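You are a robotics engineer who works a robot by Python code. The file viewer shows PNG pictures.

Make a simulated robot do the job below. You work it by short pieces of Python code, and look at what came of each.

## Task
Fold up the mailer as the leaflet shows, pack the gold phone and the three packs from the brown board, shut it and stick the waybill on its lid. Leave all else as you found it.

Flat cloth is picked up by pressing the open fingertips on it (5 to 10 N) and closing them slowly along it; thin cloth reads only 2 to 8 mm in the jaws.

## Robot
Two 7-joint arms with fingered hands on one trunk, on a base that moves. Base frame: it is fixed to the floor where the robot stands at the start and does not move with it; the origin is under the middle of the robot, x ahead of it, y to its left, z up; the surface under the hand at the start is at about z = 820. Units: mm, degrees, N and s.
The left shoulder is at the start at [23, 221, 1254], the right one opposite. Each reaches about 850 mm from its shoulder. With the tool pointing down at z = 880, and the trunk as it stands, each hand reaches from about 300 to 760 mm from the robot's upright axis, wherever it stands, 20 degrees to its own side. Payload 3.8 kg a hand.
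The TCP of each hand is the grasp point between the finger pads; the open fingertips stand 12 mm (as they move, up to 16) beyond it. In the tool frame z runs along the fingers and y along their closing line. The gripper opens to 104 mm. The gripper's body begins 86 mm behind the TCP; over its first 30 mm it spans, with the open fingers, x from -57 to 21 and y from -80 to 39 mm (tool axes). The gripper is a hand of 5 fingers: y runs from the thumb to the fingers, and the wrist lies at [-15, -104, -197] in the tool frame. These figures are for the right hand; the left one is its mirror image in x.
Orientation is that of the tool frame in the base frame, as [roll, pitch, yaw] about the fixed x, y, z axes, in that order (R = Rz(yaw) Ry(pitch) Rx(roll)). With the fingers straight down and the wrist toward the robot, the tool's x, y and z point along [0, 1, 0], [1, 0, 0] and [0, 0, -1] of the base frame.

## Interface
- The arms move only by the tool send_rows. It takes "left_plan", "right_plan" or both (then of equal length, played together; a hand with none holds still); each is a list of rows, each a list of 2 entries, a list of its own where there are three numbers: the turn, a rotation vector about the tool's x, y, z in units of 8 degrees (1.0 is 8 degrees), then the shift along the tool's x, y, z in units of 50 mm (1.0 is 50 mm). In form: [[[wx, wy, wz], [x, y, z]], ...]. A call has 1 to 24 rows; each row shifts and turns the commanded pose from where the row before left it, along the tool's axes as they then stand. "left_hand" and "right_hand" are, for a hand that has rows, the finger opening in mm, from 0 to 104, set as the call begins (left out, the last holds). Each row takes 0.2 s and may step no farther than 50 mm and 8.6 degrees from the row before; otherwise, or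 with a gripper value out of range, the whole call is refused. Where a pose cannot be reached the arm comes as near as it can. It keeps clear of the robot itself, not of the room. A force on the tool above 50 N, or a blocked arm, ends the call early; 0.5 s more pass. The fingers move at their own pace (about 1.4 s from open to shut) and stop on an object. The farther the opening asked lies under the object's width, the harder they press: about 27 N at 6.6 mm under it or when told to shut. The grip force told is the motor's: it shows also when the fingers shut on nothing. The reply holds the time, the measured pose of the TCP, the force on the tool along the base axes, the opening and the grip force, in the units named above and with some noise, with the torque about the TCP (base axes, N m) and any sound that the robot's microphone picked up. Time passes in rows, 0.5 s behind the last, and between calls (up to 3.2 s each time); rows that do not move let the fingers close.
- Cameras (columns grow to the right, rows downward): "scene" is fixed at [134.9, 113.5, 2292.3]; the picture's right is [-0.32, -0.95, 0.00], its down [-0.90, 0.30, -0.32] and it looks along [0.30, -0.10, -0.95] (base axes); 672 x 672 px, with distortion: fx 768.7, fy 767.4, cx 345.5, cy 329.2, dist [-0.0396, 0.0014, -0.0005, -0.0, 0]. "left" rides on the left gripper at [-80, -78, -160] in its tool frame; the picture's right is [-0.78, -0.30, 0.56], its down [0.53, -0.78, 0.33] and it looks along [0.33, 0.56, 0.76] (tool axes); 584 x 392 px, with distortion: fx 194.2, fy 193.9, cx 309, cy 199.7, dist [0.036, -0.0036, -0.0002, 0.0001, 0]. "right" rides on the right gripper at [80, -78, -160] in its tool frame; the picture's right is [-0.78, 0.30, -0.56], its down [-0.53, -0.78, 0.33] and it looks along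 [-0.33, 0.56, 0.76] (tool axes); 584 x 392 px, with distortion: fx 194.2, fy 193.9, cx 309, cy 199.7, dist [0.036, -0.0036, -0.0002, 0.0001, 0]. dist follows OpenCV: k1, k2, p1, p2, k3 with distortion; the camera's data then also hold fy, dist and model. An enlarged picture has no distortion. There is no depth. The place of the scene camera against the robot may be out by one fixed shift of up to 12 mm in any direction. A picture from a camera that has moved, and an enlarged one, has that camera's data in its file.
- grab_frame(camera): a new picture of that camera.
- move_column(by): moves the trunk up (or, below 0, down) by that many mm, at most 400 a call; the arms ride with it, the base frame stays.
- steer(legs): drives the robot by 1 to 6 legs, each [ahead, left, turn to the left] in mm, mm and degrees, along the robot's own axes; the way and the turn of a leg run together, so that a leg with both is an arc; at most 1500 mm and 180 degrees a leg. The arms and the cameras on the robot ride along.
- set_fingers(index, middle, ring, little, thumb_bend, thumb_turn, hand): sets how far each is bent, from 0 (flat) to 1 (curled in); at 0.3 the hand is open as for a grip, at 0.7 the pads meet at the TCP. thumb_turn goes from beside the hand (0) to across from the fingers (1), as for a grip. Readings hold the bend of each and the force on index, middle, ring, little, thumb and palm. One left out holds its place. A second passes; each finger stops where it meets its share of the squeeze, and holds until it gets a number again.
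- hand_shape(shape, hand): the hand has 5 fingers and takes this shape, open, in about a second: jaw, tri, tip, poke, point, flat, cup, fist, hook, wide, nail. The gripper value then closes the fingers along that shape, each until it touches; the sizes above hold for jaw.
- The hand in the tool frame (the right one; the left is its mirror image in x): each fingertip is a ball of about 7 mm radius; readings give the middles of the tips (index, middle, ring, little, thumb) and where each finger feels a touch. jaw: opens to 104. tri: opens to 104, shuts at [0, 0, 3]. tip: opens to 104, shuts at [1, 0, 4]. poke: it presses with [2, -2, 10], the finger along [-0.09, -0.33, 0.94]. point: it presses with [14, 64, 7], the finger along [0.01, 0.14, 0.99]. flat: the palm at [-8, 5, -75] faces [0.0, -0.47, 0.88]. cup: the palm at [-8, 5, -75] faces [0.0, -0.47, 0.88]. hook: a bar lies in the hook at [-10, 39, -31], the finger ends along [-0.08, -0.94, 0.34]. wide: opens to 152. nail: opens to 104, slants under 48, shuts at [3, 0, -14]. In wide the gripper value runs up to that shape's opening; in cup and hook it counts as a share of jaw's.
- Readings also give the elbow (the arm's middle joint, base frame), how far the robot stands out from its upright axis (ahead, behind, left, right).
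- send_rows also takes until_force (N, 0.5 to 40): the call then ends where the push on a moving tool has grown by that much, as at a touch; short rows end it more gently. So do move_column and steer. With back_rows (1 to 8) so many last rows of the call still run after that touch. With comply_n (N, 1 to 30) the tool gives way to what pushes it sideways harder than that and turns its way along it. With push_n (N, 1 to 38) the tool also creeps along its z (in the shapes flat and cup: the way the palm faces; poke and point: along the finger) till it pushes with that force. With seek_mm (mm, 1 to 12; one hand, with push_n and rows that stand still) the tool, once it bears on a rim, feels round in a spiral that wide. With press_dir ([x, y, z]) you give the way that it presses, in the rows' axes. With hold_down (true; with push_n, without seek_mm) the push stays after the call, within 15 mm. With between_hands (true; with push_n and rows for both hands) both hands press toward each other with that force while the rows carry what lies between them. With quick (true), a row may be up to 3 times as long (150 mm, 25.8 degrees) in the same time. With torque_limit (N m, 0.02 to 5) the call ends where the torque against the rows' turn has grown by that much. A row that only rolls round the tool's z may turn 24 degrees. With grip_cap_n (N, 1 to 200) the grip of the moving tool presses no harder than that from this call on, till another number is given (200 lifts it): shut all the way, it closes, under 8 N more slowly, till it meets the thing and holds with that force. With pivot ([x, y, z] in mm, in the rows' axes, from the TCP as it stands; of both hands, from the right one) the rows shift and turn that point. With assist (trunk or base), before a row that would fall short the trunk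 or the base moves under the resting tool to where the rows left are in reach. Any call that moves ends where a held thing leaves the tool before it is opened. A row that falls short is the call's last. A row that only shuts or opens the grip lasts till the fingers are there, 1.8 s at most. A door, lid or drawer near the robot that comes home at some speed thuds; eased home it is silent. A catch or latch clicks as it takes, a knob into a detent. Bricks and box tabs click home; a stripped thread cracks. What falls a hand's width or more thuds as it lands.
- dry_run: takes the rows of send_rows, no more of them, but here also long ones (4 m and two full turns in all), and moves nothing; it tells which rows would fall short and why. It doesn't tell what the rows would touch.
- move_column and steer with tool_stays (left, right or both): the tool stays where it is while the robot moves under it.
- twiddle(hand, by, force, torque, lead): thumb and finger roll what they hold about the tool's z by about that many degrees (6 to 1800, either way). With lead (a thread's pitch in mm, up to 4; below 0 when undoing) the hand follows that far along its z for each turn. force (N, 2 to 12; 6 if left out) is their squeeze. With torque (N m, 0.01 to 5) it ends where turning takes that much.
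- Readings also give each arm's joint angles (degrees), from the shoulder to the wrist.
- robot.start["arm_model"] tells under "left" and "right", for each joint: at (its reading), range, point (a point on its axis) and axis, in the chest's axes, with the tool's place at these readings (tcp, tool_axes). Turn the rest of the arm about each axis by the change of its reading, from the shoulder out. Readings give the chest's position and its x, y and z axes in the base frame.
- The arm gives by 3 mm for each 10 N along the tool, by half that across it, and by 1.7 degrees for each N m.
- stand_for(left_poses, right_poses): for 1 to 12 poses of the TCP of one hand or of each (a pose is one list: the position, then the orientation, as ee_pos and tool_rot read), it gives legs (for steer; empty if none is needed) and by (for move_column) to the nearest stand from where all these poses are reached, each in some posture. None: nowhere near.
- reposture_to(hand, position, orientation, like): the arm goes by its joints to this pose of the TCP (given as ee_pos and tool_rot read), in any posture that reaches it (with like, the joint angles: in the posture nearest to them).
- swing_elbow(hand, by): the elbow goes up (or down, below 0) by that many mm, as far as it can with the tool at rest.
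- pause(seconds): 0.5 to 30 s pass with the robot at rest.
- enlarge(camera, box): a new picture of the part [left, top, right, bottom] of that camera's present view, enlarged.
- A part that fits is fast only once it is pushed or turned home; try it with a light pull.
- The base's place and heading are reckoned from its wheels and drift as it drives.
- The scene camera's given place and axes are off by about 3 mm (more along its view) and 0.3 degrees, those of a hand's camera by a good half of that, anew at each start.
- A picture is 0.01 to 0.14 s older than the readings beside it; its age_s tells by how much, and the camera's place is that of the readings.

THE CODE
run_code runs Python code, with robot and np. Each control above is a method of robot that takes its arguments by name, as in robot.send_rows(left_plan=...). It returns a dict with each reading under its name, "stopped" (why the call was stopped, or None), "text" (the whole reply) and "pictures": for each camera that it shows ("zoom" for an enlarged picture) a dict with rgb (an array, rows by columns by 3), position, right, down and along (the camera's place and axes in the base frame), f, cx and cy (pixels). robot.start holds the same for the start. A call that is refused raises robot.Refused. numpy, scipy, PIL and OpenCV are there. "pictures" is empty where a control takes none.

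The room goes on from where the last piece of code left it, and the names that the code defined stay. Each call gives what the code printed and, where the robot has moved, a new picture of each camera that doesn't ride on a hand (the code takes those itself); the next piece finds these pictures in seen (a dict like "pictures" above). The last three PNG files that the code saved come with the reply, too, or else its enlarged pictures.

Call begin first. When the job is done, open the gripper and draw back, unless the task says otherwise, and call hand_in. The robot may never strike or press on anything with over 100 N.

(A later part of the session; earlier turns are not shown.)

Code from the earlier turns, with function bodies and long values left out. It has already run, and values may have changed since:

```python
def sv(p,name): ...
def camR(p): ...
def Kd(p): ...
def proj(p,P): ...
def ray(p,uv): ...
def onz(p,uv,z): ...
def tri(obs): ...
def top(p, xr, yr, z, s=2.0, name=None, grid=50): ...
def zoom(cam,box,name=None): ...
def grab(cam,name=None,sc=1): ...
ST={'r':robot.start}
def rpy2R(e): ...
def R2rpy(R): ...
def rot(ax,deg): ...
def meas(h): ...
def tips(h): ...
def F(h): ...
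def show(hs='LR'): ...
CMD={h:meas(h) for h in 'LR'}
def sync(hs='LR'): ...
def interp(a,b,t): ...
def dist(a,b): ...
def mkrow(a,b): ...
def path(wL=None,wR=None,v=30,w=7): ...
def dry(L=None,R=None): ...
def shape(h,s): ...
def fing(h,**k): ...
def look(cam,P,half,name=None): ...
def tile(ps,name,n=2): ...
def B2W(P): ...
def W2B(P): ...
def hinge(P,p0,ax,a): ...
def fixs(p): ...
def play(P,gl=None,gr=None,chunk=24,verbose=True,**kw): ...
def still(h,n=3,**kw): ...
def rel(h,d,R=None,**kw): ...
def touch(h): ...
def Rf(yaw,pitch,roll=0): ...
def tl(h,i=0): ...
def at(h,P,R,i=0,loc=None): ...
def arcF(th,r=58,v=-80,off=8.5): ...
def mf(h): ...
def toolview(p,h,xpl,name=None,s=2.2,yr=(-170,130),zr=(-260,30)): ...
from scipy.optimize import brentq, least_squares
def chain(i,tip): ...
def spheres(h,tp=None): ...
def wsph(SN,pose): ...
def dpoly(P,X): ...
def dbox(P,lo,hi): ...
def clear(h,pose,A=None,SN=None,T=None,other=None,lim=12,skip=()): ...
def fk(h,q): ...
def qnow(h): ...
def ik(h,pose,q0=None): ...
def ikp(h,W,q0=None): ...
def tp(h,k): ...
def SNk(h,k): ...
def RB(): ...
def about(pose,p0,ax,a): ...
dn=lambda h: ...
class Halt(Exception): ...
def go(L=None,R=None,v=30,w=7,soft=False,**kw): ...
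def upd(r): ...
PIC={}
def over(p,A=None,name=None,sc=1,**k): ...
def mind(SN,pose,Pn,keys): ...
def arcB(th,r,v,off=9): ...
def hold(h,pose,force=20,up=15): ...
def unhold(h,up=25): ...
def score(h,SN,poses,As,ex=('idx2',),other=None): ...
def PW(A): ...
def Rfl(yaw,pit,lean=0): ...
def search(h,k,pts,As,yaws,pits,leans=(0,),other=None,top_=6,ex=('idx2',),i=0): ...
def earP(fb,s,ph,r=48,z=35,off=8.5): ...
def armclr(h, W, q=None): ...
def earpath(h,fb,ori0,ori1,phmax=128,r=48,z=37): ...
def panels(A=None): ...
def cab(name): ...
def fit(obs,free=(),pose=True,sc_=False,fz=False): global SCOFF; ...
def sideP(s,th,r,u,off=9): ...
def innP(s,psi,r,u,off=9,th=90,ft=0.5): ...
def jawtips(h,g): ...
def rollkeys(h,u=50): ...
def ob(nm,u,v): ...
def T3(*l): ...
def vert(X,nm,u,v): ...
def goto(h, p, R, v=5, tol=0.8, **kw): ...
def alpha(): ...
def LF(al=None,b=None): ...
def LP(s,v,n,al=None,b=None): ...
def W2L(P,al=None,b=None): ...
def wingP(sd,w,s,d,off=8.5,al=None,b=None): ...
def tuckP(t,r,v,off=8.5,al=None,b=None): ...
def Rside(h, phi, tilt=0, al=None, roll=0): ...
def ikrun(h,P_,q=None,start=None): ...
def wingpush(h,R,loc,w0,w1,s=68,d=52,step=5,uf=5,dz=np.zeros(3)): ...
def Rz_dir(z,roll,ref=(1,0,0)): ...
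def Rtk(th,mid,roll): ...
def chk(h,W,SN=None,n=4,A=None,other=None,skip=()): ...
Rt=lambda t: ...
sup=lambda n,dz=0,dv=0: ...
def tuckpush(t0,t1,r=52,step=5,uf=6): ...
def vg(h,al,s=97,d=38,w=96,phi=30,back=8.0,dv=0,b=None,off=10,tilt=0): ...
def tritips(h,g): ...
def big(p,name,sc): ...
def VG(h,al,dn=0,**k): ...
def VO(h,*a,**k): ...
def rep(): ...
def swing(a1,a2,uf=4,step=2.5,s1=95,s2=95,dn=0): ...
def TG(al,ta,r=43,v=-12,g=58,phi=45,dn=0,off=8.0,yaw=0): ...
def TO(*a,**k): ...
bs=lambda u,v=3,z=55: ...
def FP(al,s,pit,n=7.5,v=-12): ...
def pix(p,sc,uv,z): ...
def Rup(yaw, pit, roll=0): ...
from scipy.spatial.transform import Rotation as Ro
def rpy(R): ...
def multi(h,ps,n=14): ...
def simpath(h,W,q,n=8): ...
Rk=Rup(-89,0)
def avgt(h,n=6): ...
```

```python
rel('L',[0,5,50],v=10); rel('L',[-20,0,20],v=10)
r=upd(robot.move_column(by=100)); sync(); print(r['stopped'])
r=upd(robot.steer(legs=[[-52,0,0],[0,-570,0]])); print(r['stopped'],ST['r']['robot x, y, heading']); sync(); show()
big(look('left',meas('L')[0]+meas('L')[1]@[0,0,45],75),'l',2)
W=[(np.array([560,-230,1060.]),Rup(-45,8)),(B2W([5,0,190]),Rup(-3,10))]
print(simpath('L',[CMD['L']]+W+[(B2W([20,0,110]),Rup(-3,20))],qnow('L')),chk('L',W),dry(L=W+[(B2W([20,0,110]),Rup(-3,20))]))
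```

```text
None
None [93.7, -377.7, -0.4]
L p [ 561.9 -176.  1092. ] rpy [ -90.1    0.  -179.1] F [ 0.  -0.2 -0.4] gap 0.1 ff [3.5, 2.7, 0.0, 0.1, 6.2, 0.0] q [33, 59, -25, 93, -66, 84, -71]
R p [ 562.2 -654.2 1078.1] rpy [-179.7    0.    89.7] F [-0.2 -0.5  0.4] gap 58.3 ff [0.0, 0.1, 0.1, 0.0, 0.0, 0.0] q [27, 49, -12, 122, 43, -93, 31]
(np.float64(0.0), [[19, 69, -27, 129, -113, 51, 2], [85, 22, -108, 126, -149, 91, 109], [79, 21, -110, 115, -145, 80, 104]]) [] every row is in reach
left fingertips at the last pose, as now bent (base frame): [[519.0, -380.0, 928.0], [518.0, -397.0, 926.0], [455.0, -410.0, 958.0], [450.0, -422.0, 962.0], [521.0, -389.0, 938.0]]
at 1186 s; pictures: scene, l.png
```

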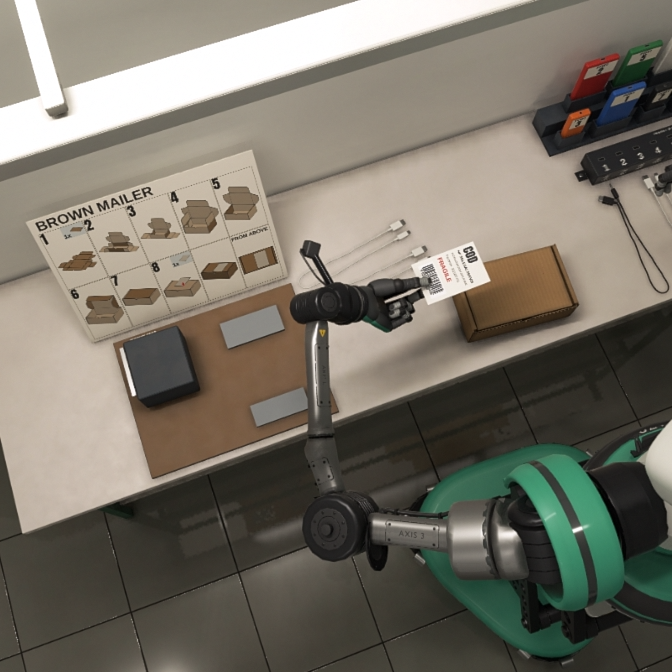

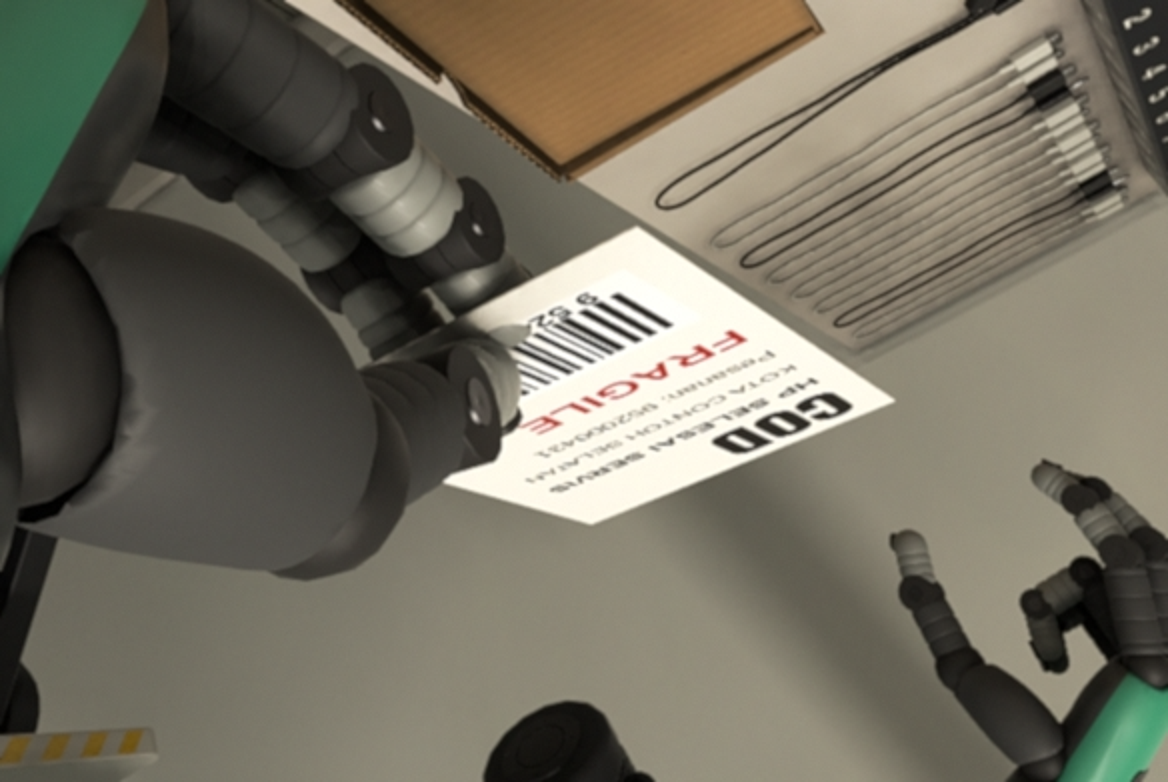

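```python
W=[(np.array([570,-240,1060.]),Rup(-45,8)),(B2W([22,0,150]),Rup(-3,12))]
s_=simpath('L',[CMD['L']]+W,qnow('L')); d_=dry(L=W); print(s_,d_)
assert s_[0]<1 and 'every row' in d_
go(L=W,v=20,w=5); still('L',2); show('L')
shape('R','poke')
Rq=RB()@Rf(90,35)
WR=[(B2W([85,-200,170]),Rq)]; d_=dry(R=WR); print(d_,chk('R',WR,other=wsph(spheres('L'),meas('L'))))
assert 'every row' in d_
go(R=WR,v=25,w=7); still('R',2); show('R')
big(zoom('scene',[430,205,600,375]),'s',1.5)
big(look('left',B2W([70,0,100]),130),'l',2)
big(look('right',B2W([70,0,100]),130),'r',2)
```

```text
(np.float64(0.0), [[22, 65, -29, 128, -115, 54, 2], [85, 20, -113, 120, -149, 84, 110]]) every row is in reach
left fingertips at the last pose, as now bent (base frame): [[522.0, -381.0, 969.0], [520.0, -398.0, 967.0], [454.0, -410.0, 990.0], [449.0, -422.0, 993.0], [522.0, -390.0, 979.0]]
L p [ 519.8 -388.3  971.1] rpy [-101.8    0.2  -92.9] F [0.5 0.2 0.2] gap 0.1 ff [3.0, 2.9, 0.1, 0.0, 6.0, 0.0] q [60, 25, -91, 119, -164, 92, 90]
every row is in reach
right fingertips at the last pose, as now bent (base frame): [[570.0, -586.0, 991.0], [579.0, -619.0, 1025.0], [595.0, -626.0, 1029.0], [607.0, -633.0, 1034.0], [560.0, -611.0, 1024.0]] []
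R p [ 571.5 -589.2  993.4] rpy [145.1  -0.1 176.7] F [ 0.1 -1.   0. ] gap 0.1 ff [0.0, 0.0, 0.1, 0.0, 0.0, 0.1] q [29, 33, -8, 74, 106, -92, -81]
at 1196 s; pictures: scene, s.png, l.png, r.png
```

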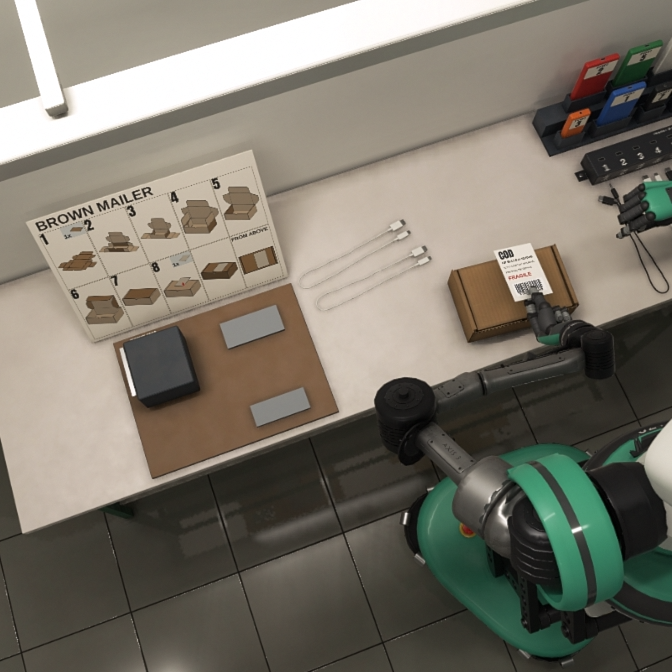

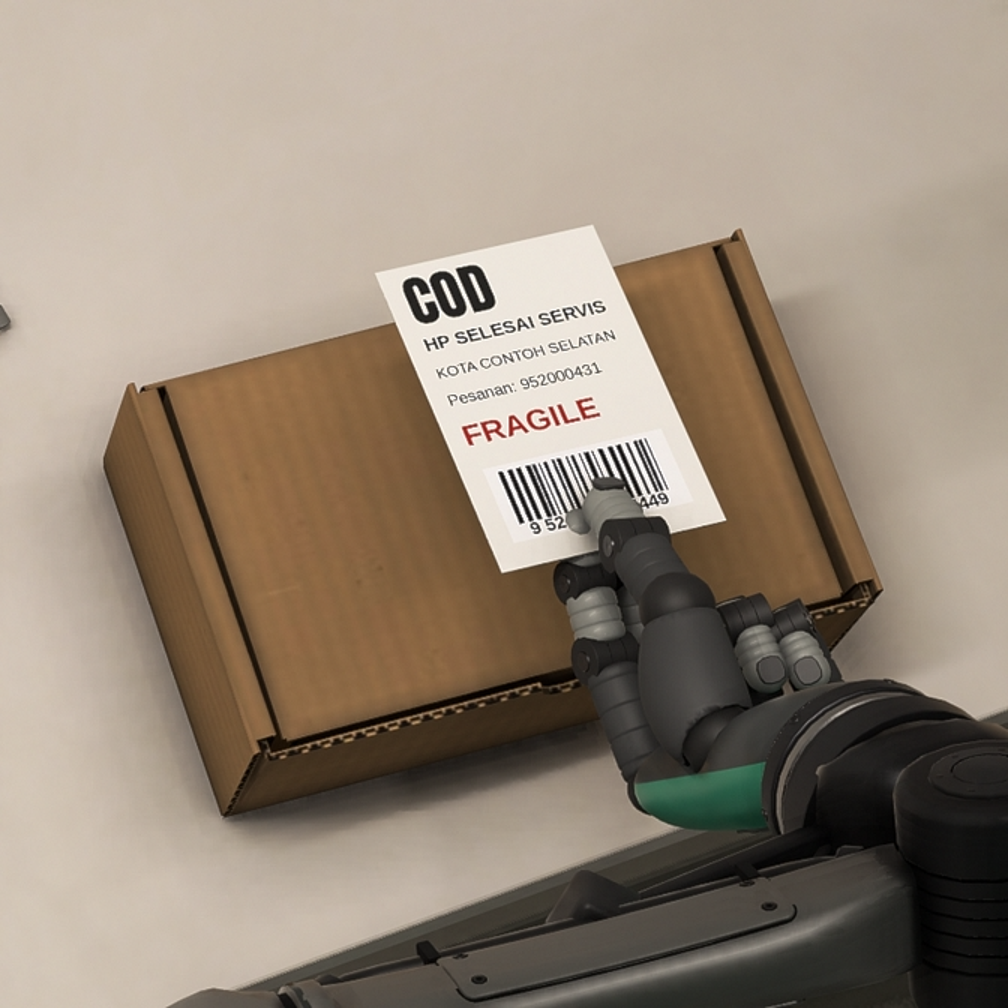

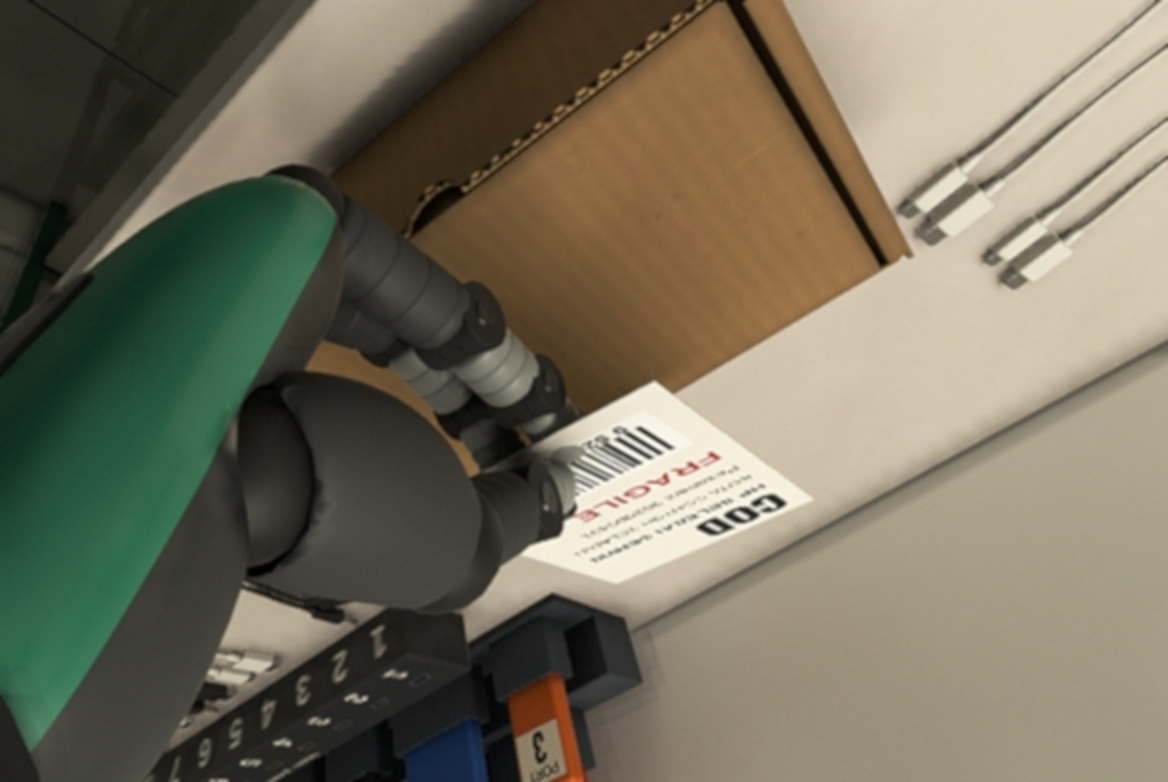

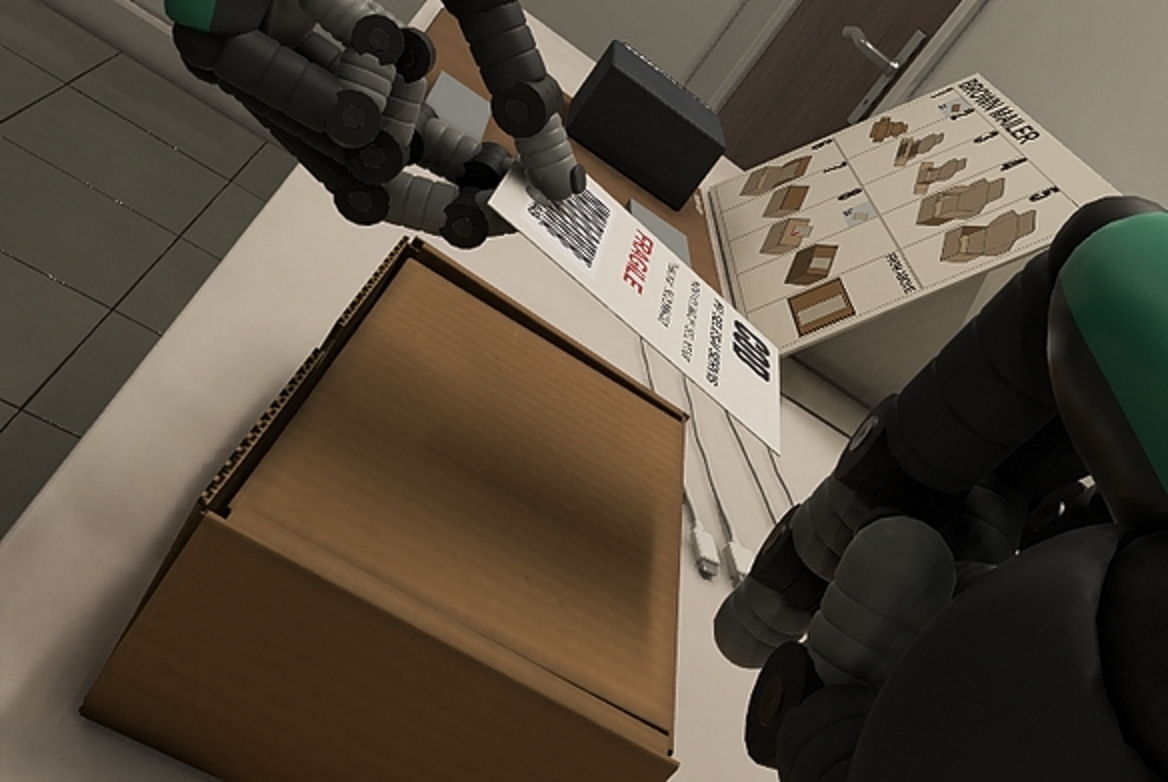

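```python
fit({'s':[('sL',0,226,817),('sL',3,104,462),('sL',2,131,385),('sR',2,740,230),('sR',1,882,590),('f',1,270,757),('f',2,869,599),('lid',0,166,388),('lid',3,714,247),('lid',1,283,741),('lid',2,842,594)],
     'l':[('sL',2,912,256),('lid',0,881,268),('kn',0,462,191),('kn',1,408,236)],
     'r':[('sR',0,82,712),('sR',1,203,512),('sR',2,676,764),('sL',2,688,416),('sL',1,417,238),('lid',2,230,510),('lid',3,669,735),('lid',1,408,258),('kn',0,340,324),('kn',1,320,349)]},free=('b','f','lid'),sc_=True)
LC=np.array([[0,38.15,0],[0,-38.15,0],[114.6,-38.15,0],[114.6,38.15,0.]])  # near-left, near-right, far-right, far-left
def labfit(obs,x0=None):
    def f(x):
        R=Ro.from_rotvec(x[3:]).as_matrix(); X=x[:3]+LC@R.T; res=[]
        for nm,l in obs.items():
            p,sc=PIC[nm]; p=fixs(p)
            for i,u,v in l:
                d=ray(p,[[(u+.5)/sc-.5,(v+.5)/sc-.5]])[0]; res+=list(np.cross(X[i]-p['position'],d))
        return np.array(res)
    s=least_squares(f,np.r_[meas('L')[0],0,0.2,0] if x0 is None else x0,loss='soft_l1')
    R=Ro.from_rotvec(s.x[3:]).as_matrix(); print('res',np.linalg.norm(f(s.x).reshape(-1,3),axis=1).round(1),'corners(box)',W2B(s.x[:3]+LC@R.T).round(1).tolist())
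    return s.x[:3],R
pl,Rlab=labfit({'s':[(0,501,573),(1,726,520),(2,593,225),(3,375,273)],'l':[(0,655,381),(3,813,499),(2,616,582)],'r':[(1,488,201),(2,779,454),(3,779,346)]})
pt,Rt_=meas('L'); LT=(Rt_.T@(pl-pt),Rt_.T@Rlab); print(LT[0],LT[1].round(3))
print(Ro.from_matrix(RB().T@Rlab).as_euler('xyz',degrees=True))
print('lid corners',panels()['lid'].round(1))
over(PIC['r'][0],None,'r.png',2)
```

```text
o [ 497.2 -387.4  822.5] yaw -3.12 SCOFF [  2.9 -12.7   0. ] {'b': 91.3, 'f': 87.4, 'lid': 90.5} res [0.9 0.8 0.9 0.9 0.7 0.1 1.1 1.  1.3 0.7 0.6 1.6 1.5 1.9 1.1 1.9 2.1 1.5
 0.7 1.2 0.2 0.8 0.6 0.8 1.4]
res [0.6 0.9 0.5 1.1 1.1 0.7 0.7 0.5 0.6 0.6] corners(box) [[11.2, 39.1, 156.1], [10.7, -36.9, 150.2], [124.3, -36.4, 134.8], [124.7, 39.7, 140.7]]
[ -0.7  -2.  -12.3] [[-0.  -1.   0.1]
 [-0.1 -0.1 -1. ]
 [ 1.  -0.  -0.1]]
[4.5 7.7 0.3]
lid corners [[131.   97.   70. ]
 [  1.5  97.   65.9]
 [  1.5 -97.   65.9]
 [131.  -97.   70. ]]
at 1196 s; pictures: r.png
```

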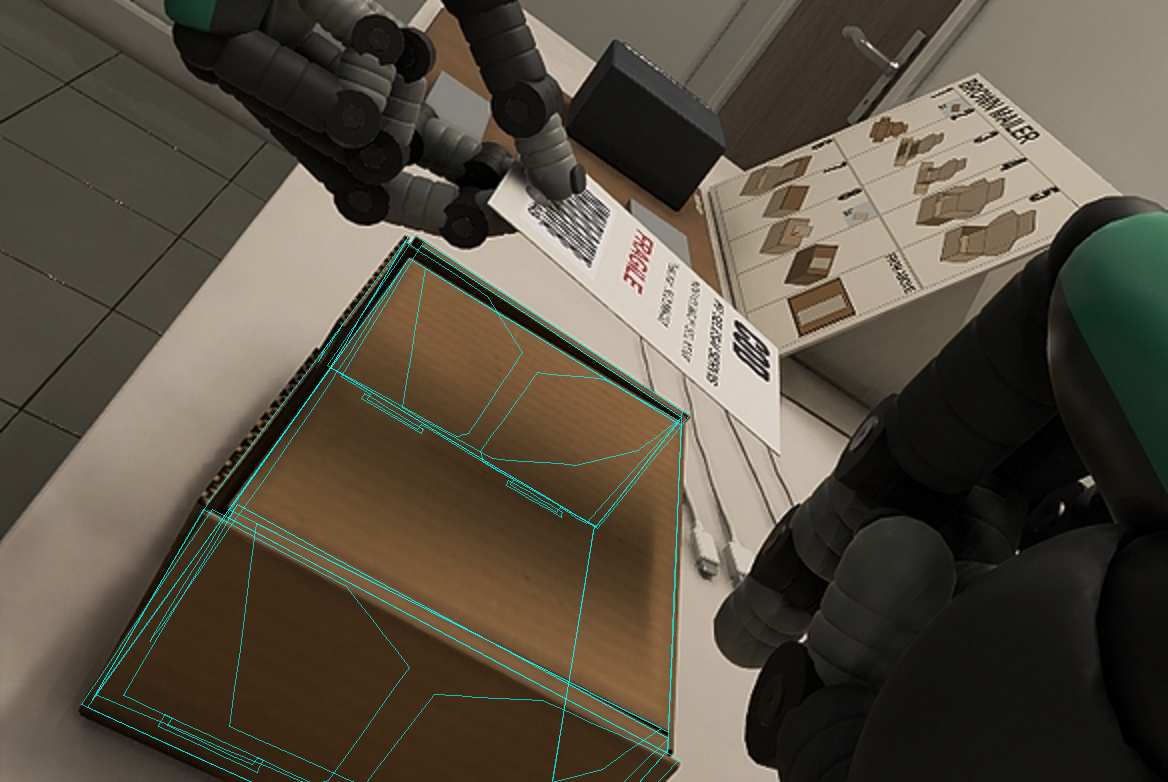

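```python
def LPOSE(th,dz=0,uf=123.8,v=0,yaw=0,roll=0):
    R=RB()@rot('z',yaw)@rot('y',th)@rot('x',roll); p=B2W([uf,v,71.5+dz])-R@[114.6,0,0]
    Rt=R@LT[1].T; return (p-Rt@LT[0],Rt)
for th in (12,14,16): print(th,clear('L',LPOSE(th),lim=15))
W=[LPOSE(14,25),LPOSE(14,7)]; d_=dry(L=W); print(d_); assert 'every row' in d_
go(L=W[0],v=10,w=3); goto('L',*W[1],v=4); show('L'); print(dist(meas('L'),W[1]))
go(R=(B2W([95,-150,150]),RB()@Rf(90,45)),v=15); still('R',2)
big(zoom('scene',[430,205,600,375]),'s',1.5)
big(look('left',B2W([70,0,80]),110),'l',2)
big(look('right',B2W([65,0,80]),110),'r',2)
```

```text
12 f:-3.2(mid1) lid:2.4(mid1) tuck:2.4(mid1)
14 f:1.2(mid1) lid:6.6(mid1) tuck:6.7(mid1)
16 f:5.6(mid1) lid:10.8(mid1) tuck:10.8(mid1)
every row is in reach
left fingertips at the last pose, as now bent (base frame): [[523.0, -382.0, 918.0], [521.0, -399.0, 918.0], [458.0, -410.0, 949.0], [453.0, -422.0, 953.0], [524.0, -390.0, 929.0]]
L p [ 522.1 -390.4  922. ] rpy [-108.    -3.9  -92.2] F [-0.3 -0.3 -0.6] gap 0.1 ff [3.2, 2.8, 0.1, 0.1, 6.0, 0.0] q [60, 26, -94, 114, -159, 83, 94]
(np.float64(1.8847180416855203), np.float64(0.3303802720412679))
at 1202 s; pictures: scene, s.png, l.png, r.png
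```

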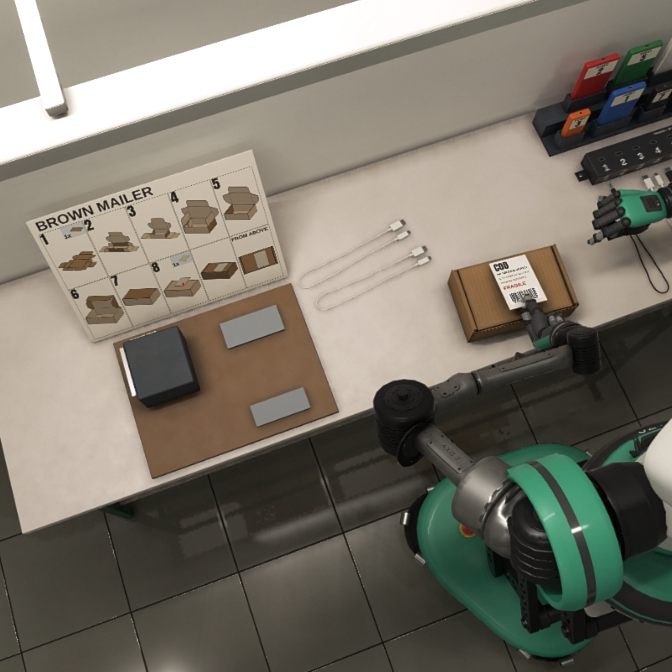

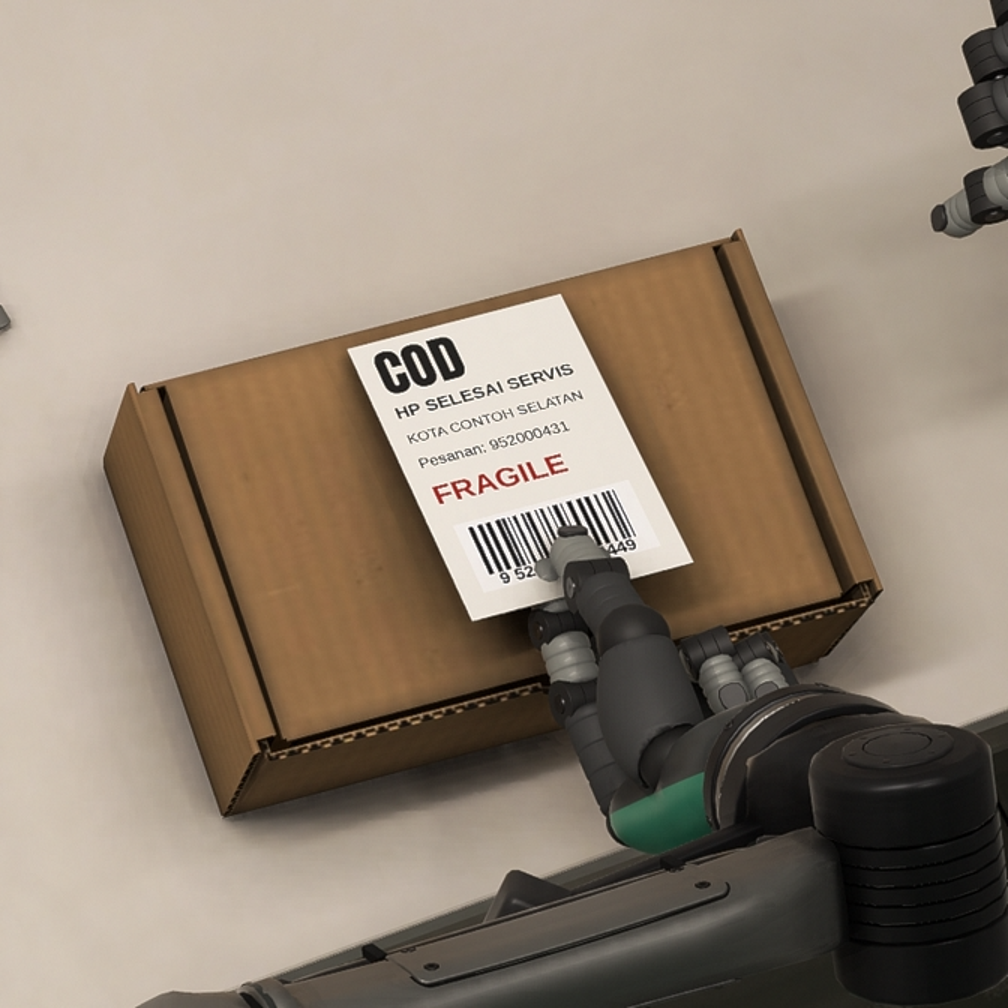

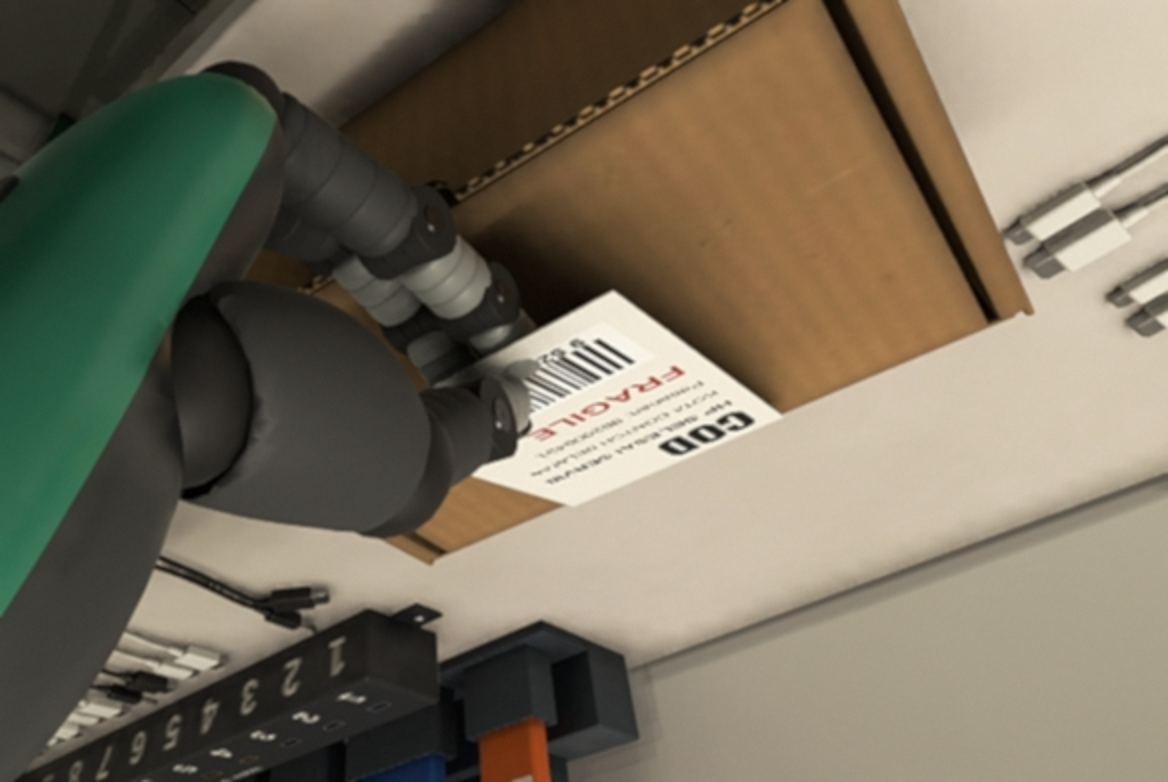

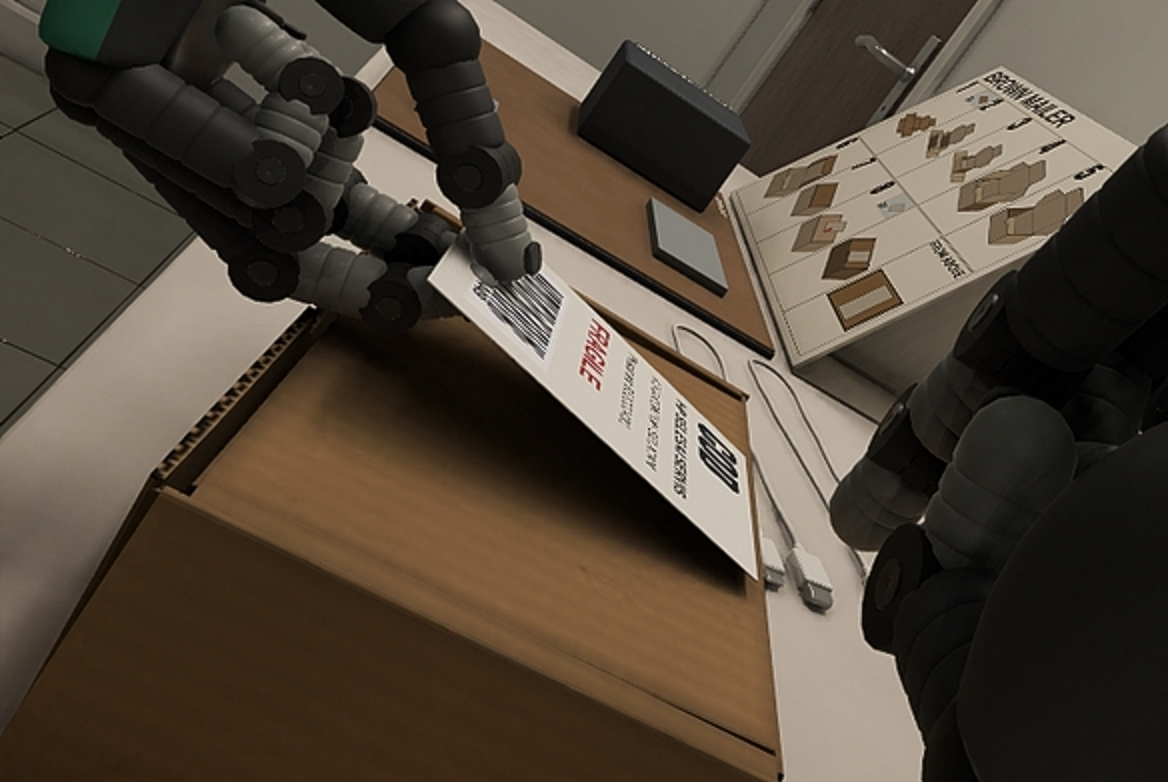

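```python
pl,Rlab=labfit({'s':[(0,471,621),(1,693,562),(2,560,295),(3,348,349)],'l':[(0,613,290),(3,782,414),(2,574,506)],'r':[(1,428,279),(2,757,578)]})
print(Ro.from_matrix(RB().T@Rlab).as_euler('xyz',degrees=True))
pt,Rt_=meas('L'); LT2=(Rt_.T@(pl-pt),Rt_.T@Rlab); print(LT2[0],LT[0],dist(LT,LT2))
ps=fixs(PIC['s'][0])
print('lid back',W2B(pix(ps,1.5,(166,388),822.5+71.5)).round(1),W2B(pix(ps,1.5,(714,247),822.5+71.5)).round(1),'edge',W2B(pix(ps,1.5,(440,312),822.5+71)).round(1))
print('lid front',W2B(pix(ps,1.5,(283,741),822.5+67.5)).round(1),W2B(pix(ps,1.5,(842,594),822.5+67.5)).round(1))
print(W2B(tips('L'))[[0,1,4]].round(1), clear('L',meas('L'),lim=15))
```

```text
res [0.9 0.4 0.6 1.2 0.6 0.3 0.9 0.4 2.4] corners(box) [[14.5, 36.2, 101.2], [14.6, -40.1, 103.1], [125.8, -40.5, 75.2], [125.6, 35.7, 73.3]]
[-1.4 14.1 -0.2]
[  0.4   0.6 -10.8] [ -0.7  -2.  -12.3] (np.float64(3.1504702312338813), np.float64(1.654171203474714))
lid back [129.3  97.3  71.5] [129.8 -97.6  71.5] edge [131.6  -0.4  71. ]
lid front [ 1.6 97.9 67.5] [  1.7 -96.6  67.5]
[[ 27.9   6.1  95.2]
 [ 26.7 -11.5  94. ]
 [ 28.3  -2.7 106. ]] f:6.8(mid1) lid:11.8(mid1) tuck:11.8(mid1)
at 1202 s; pictures: none, as the robot has not moved
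```

```python
LT=LT2
off_=CMD['L'][0]-pt; offR_=CMD['L'][1]@Rt_.T
tg=LPOSE(15.5,1.5,uf=123.9); go(L=(tg[0]+off_,offR_@tg[1]),v=1.5,w=0.7); still('L',2); print(dist(meas('L'),tg),meas('L')[0]-tg[0])
big(zoom('scene',[470,230,570,330]),'s',1.5)
big(look('right',B2W([70,0,80]),80),'r',2)
```

```text
(np.float64(0.7447938934446725), np.float64(0.4298084325606889)) [-0.3 -0.4  0.5]
at 1204 s; pictures: scene, s.png, r.png
```

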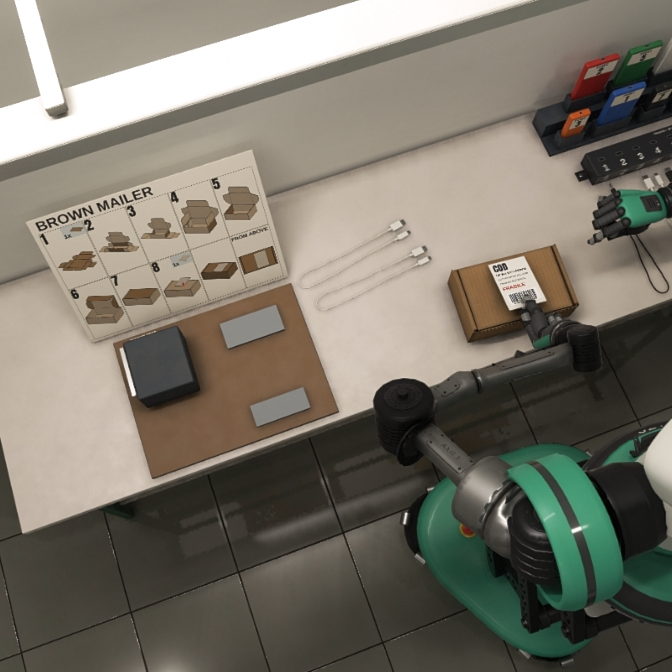

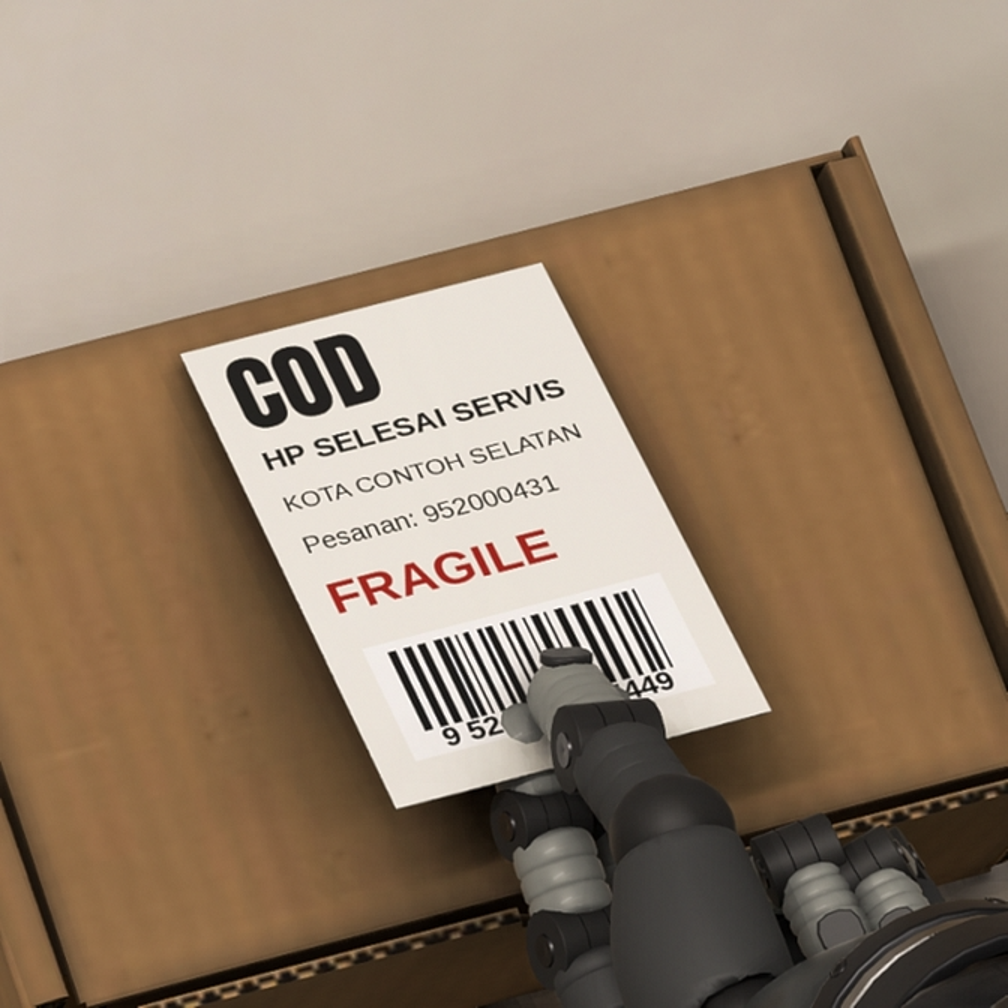

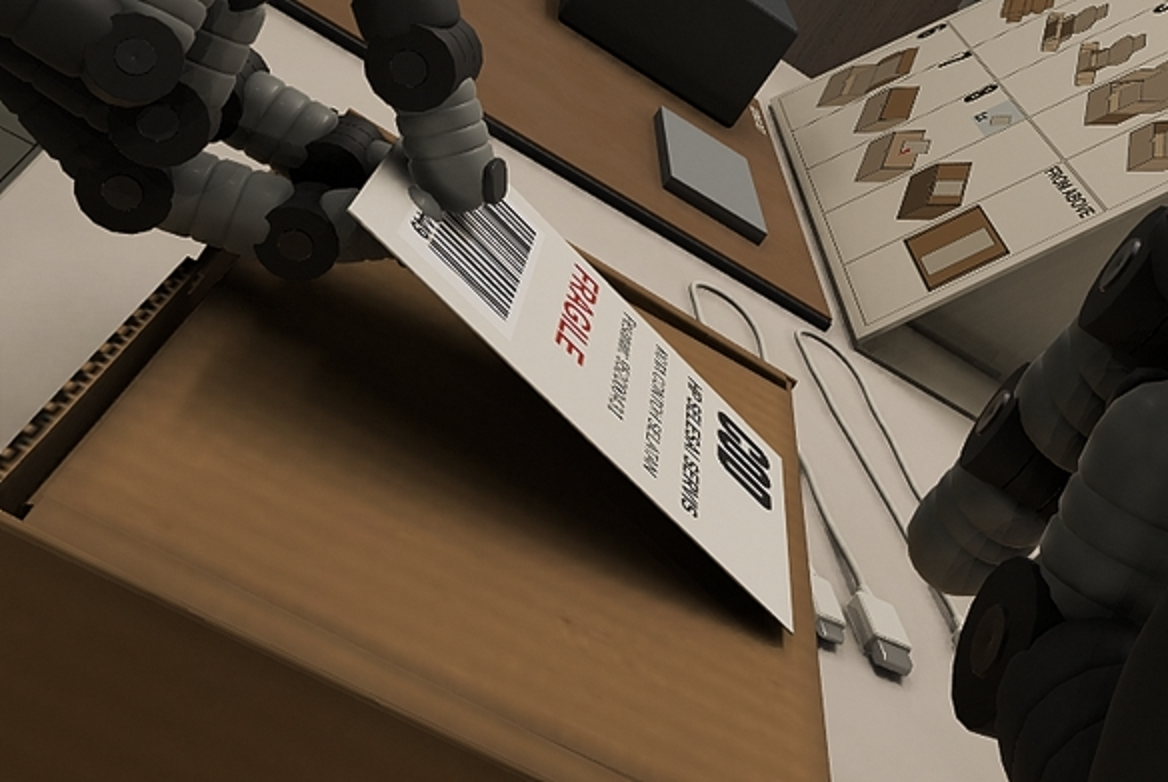

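```python
rel('L',[0,0,-2],v=1)
Rpn=RB()@Rf(90,50); lR=(tl('R',0)+tp('R','poke')[0])/2
pin=lambda z,u=115.5,v=-2: at('R',B2W([u,v,z]),Rpn,loc=lR)
W=[pin(115,v=-60),pin(96)]; oth=wsph(spheres('L'),meas('L')); d_=dry(R=W+[pin(80)]); c_=chk('R',W,other=oth); print(d_,c_); assert 'every row' in d_ and not c_
go(R=W,v=15); still('R',2)
e=B2W([115.5,-2,92])-np.mean([tips('R')[0] for _ in range(1)],0); go(R=(CMD['R'][0]+e,Rpn),v=3); still('R',2); print(W2B(tips('R')[0]))
for k in range(16):
    rel('R',[0,0,-2 if k<4 else -1],v=2); f=ST['r']['right_finger forces'][0]; print(W2B(tips('R')[0]).round(1),f,touch('R'))
    if f>1.3: break
big(zoom('scene',[470,230,570,330]),'s',1.5)
big(look('right',B2W([80,0,80]),80),'r',2)
```

```text
every row is in reach
right fingertips at the last pose, as now bent (base frame): [[613.0, -395.0, 903.0], [622.0, -437.0, 931.0], [637.0, -446.0, 934.0], [649.0, -453.0, 937.0], [607.0, -431.0, 928.0]] []
[115.7  -3.9  92.9]
[117.   -2.6  89.6] 0.1 None
[117.3  -4.   86.2] 0.1 None
[117.   -3.7  85.7] 0.1 None
[116.5  -4.   84.3] 0.0 None
[117.1  -2.7  82.6] 0.1 None
[115.4  -3.7  82.3] 0.0 None
[114.9  -1.   82.1] 0.0 None
[116.   -3.8  79.8] 0.5 [[4.0, -2.2, 7.8], None, None, None, None]
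[117.2  -3.7  79.7] 1.2 [[3.6, -2.8, 7.5], None, None, None, None]
[116.7  -2.4  78.6] 1.4 [[3.6, -1.8, 7.0], None, None, None, [-0.4, -52.0, -45.7]]
at 1215 s; pictures: scene, s.png, r.png
```

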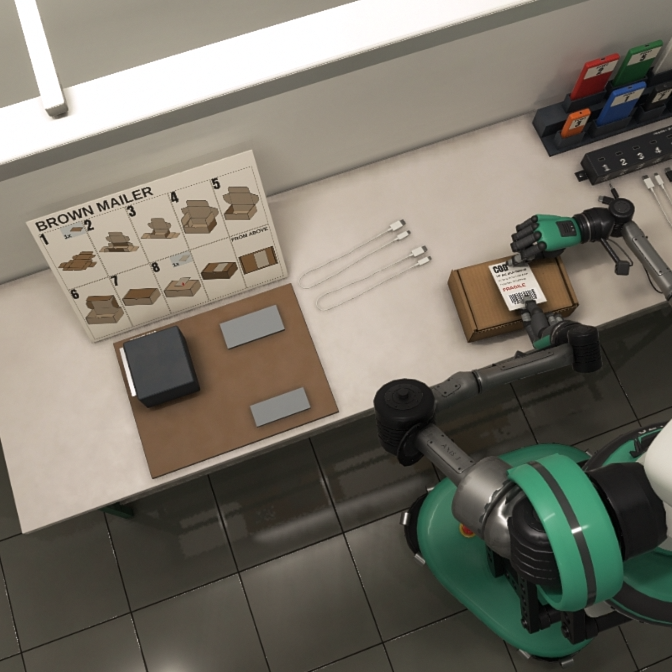

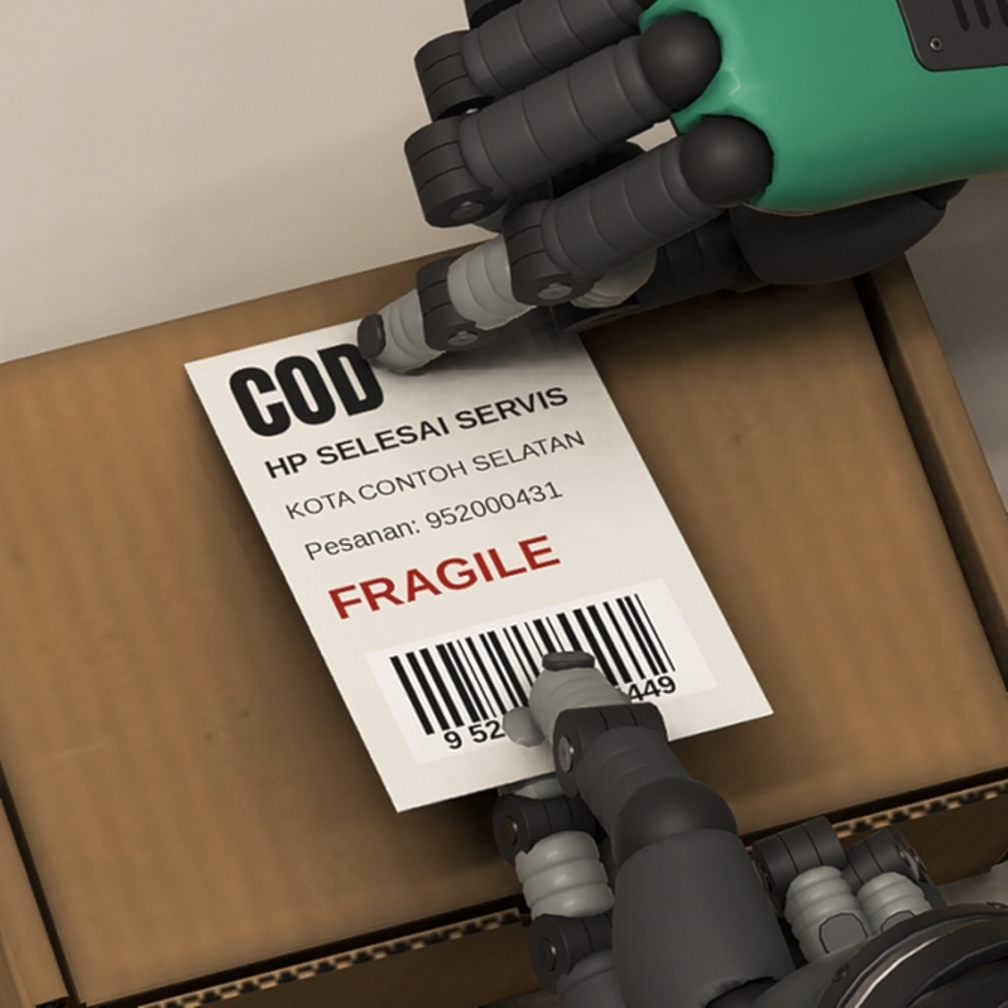

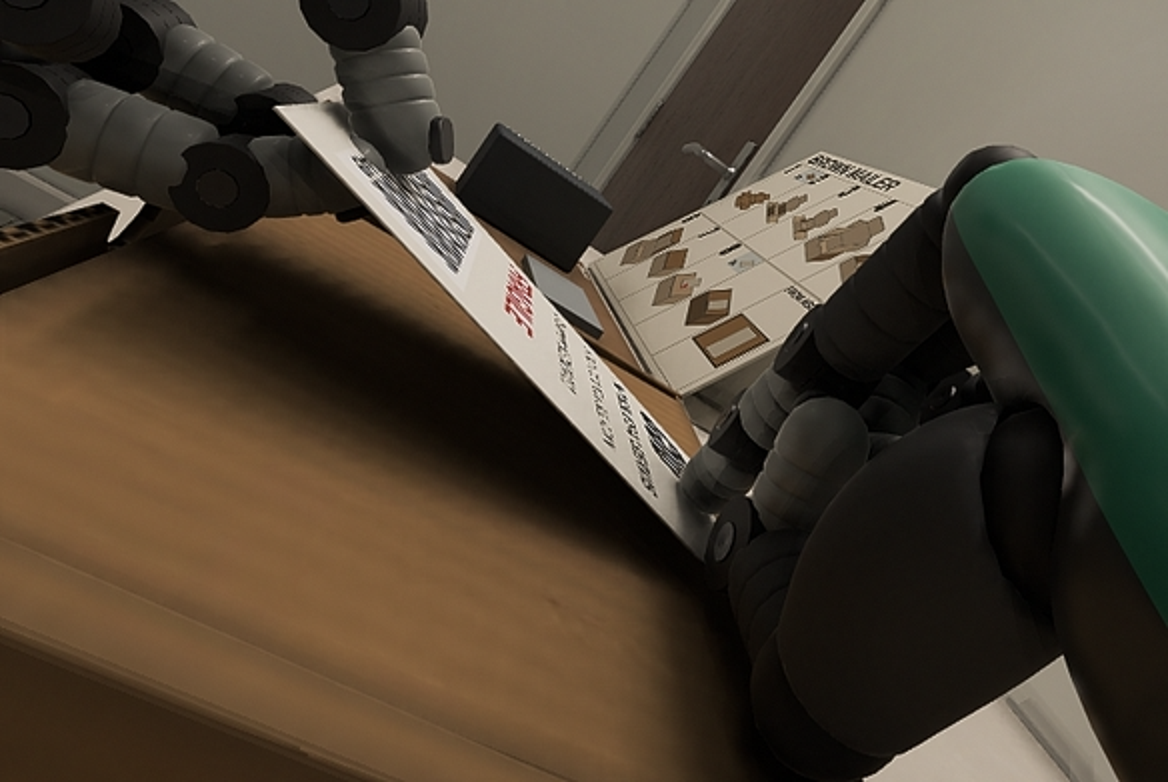

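```python
pR,RR=CMD['R']; tipc=pR+RR@lR; Rpn=RB()@Rf(90,45)
go(R=(tipc-Rpn@lR+[0,0,-0.5],Rpn),v=2,w=1.5); still('R',2); print(ST['r']['right_finger forces'],touch('R'))
b=ST['r']['left_bend']; print(b)
upd(robot.set_fingers(hand='left',thumb_bend=float(b[4])-0.17)); sync('L') if False else None
show('L'); print(np.round(ST['r']['left_fingertips'],1)[[0,1,4]],touch('L'),ST['r']['right_finger forces'])
big(zoom('scene',[470,230,570,330]),'s',1.5)
big(look('right',B2W([60,0,80]),80),'r',2)
```

```text
[3.4, 0.1, 0.0, 0.0, 0.1, 0.0] [[4.1, -3.4, 7.1], None, None, None, None]
[0.71, 0.71, 1.0, 1.0, 0.7, 1.0]
L p [ 520.9 -389.7  922. ] rpy [-109.2   -3.   -92.3] F [-0.3  0.3 -0.5] gap 16.7 ff [0.0, 0.2, 0.0, 0.1, 0.0, 0.1] q [60, 25, -93, 114, -158, 84, 92]
[[ -7.9   2.6   4. ]
 [  9.2   4.1   2.8]
 [  2.7 -26.2   2.8]] None [3.2, 0.0, 0.0, 0.0, 0.1, 0.0]
at 1218 s; pictures: scene, s.png, r.png
```

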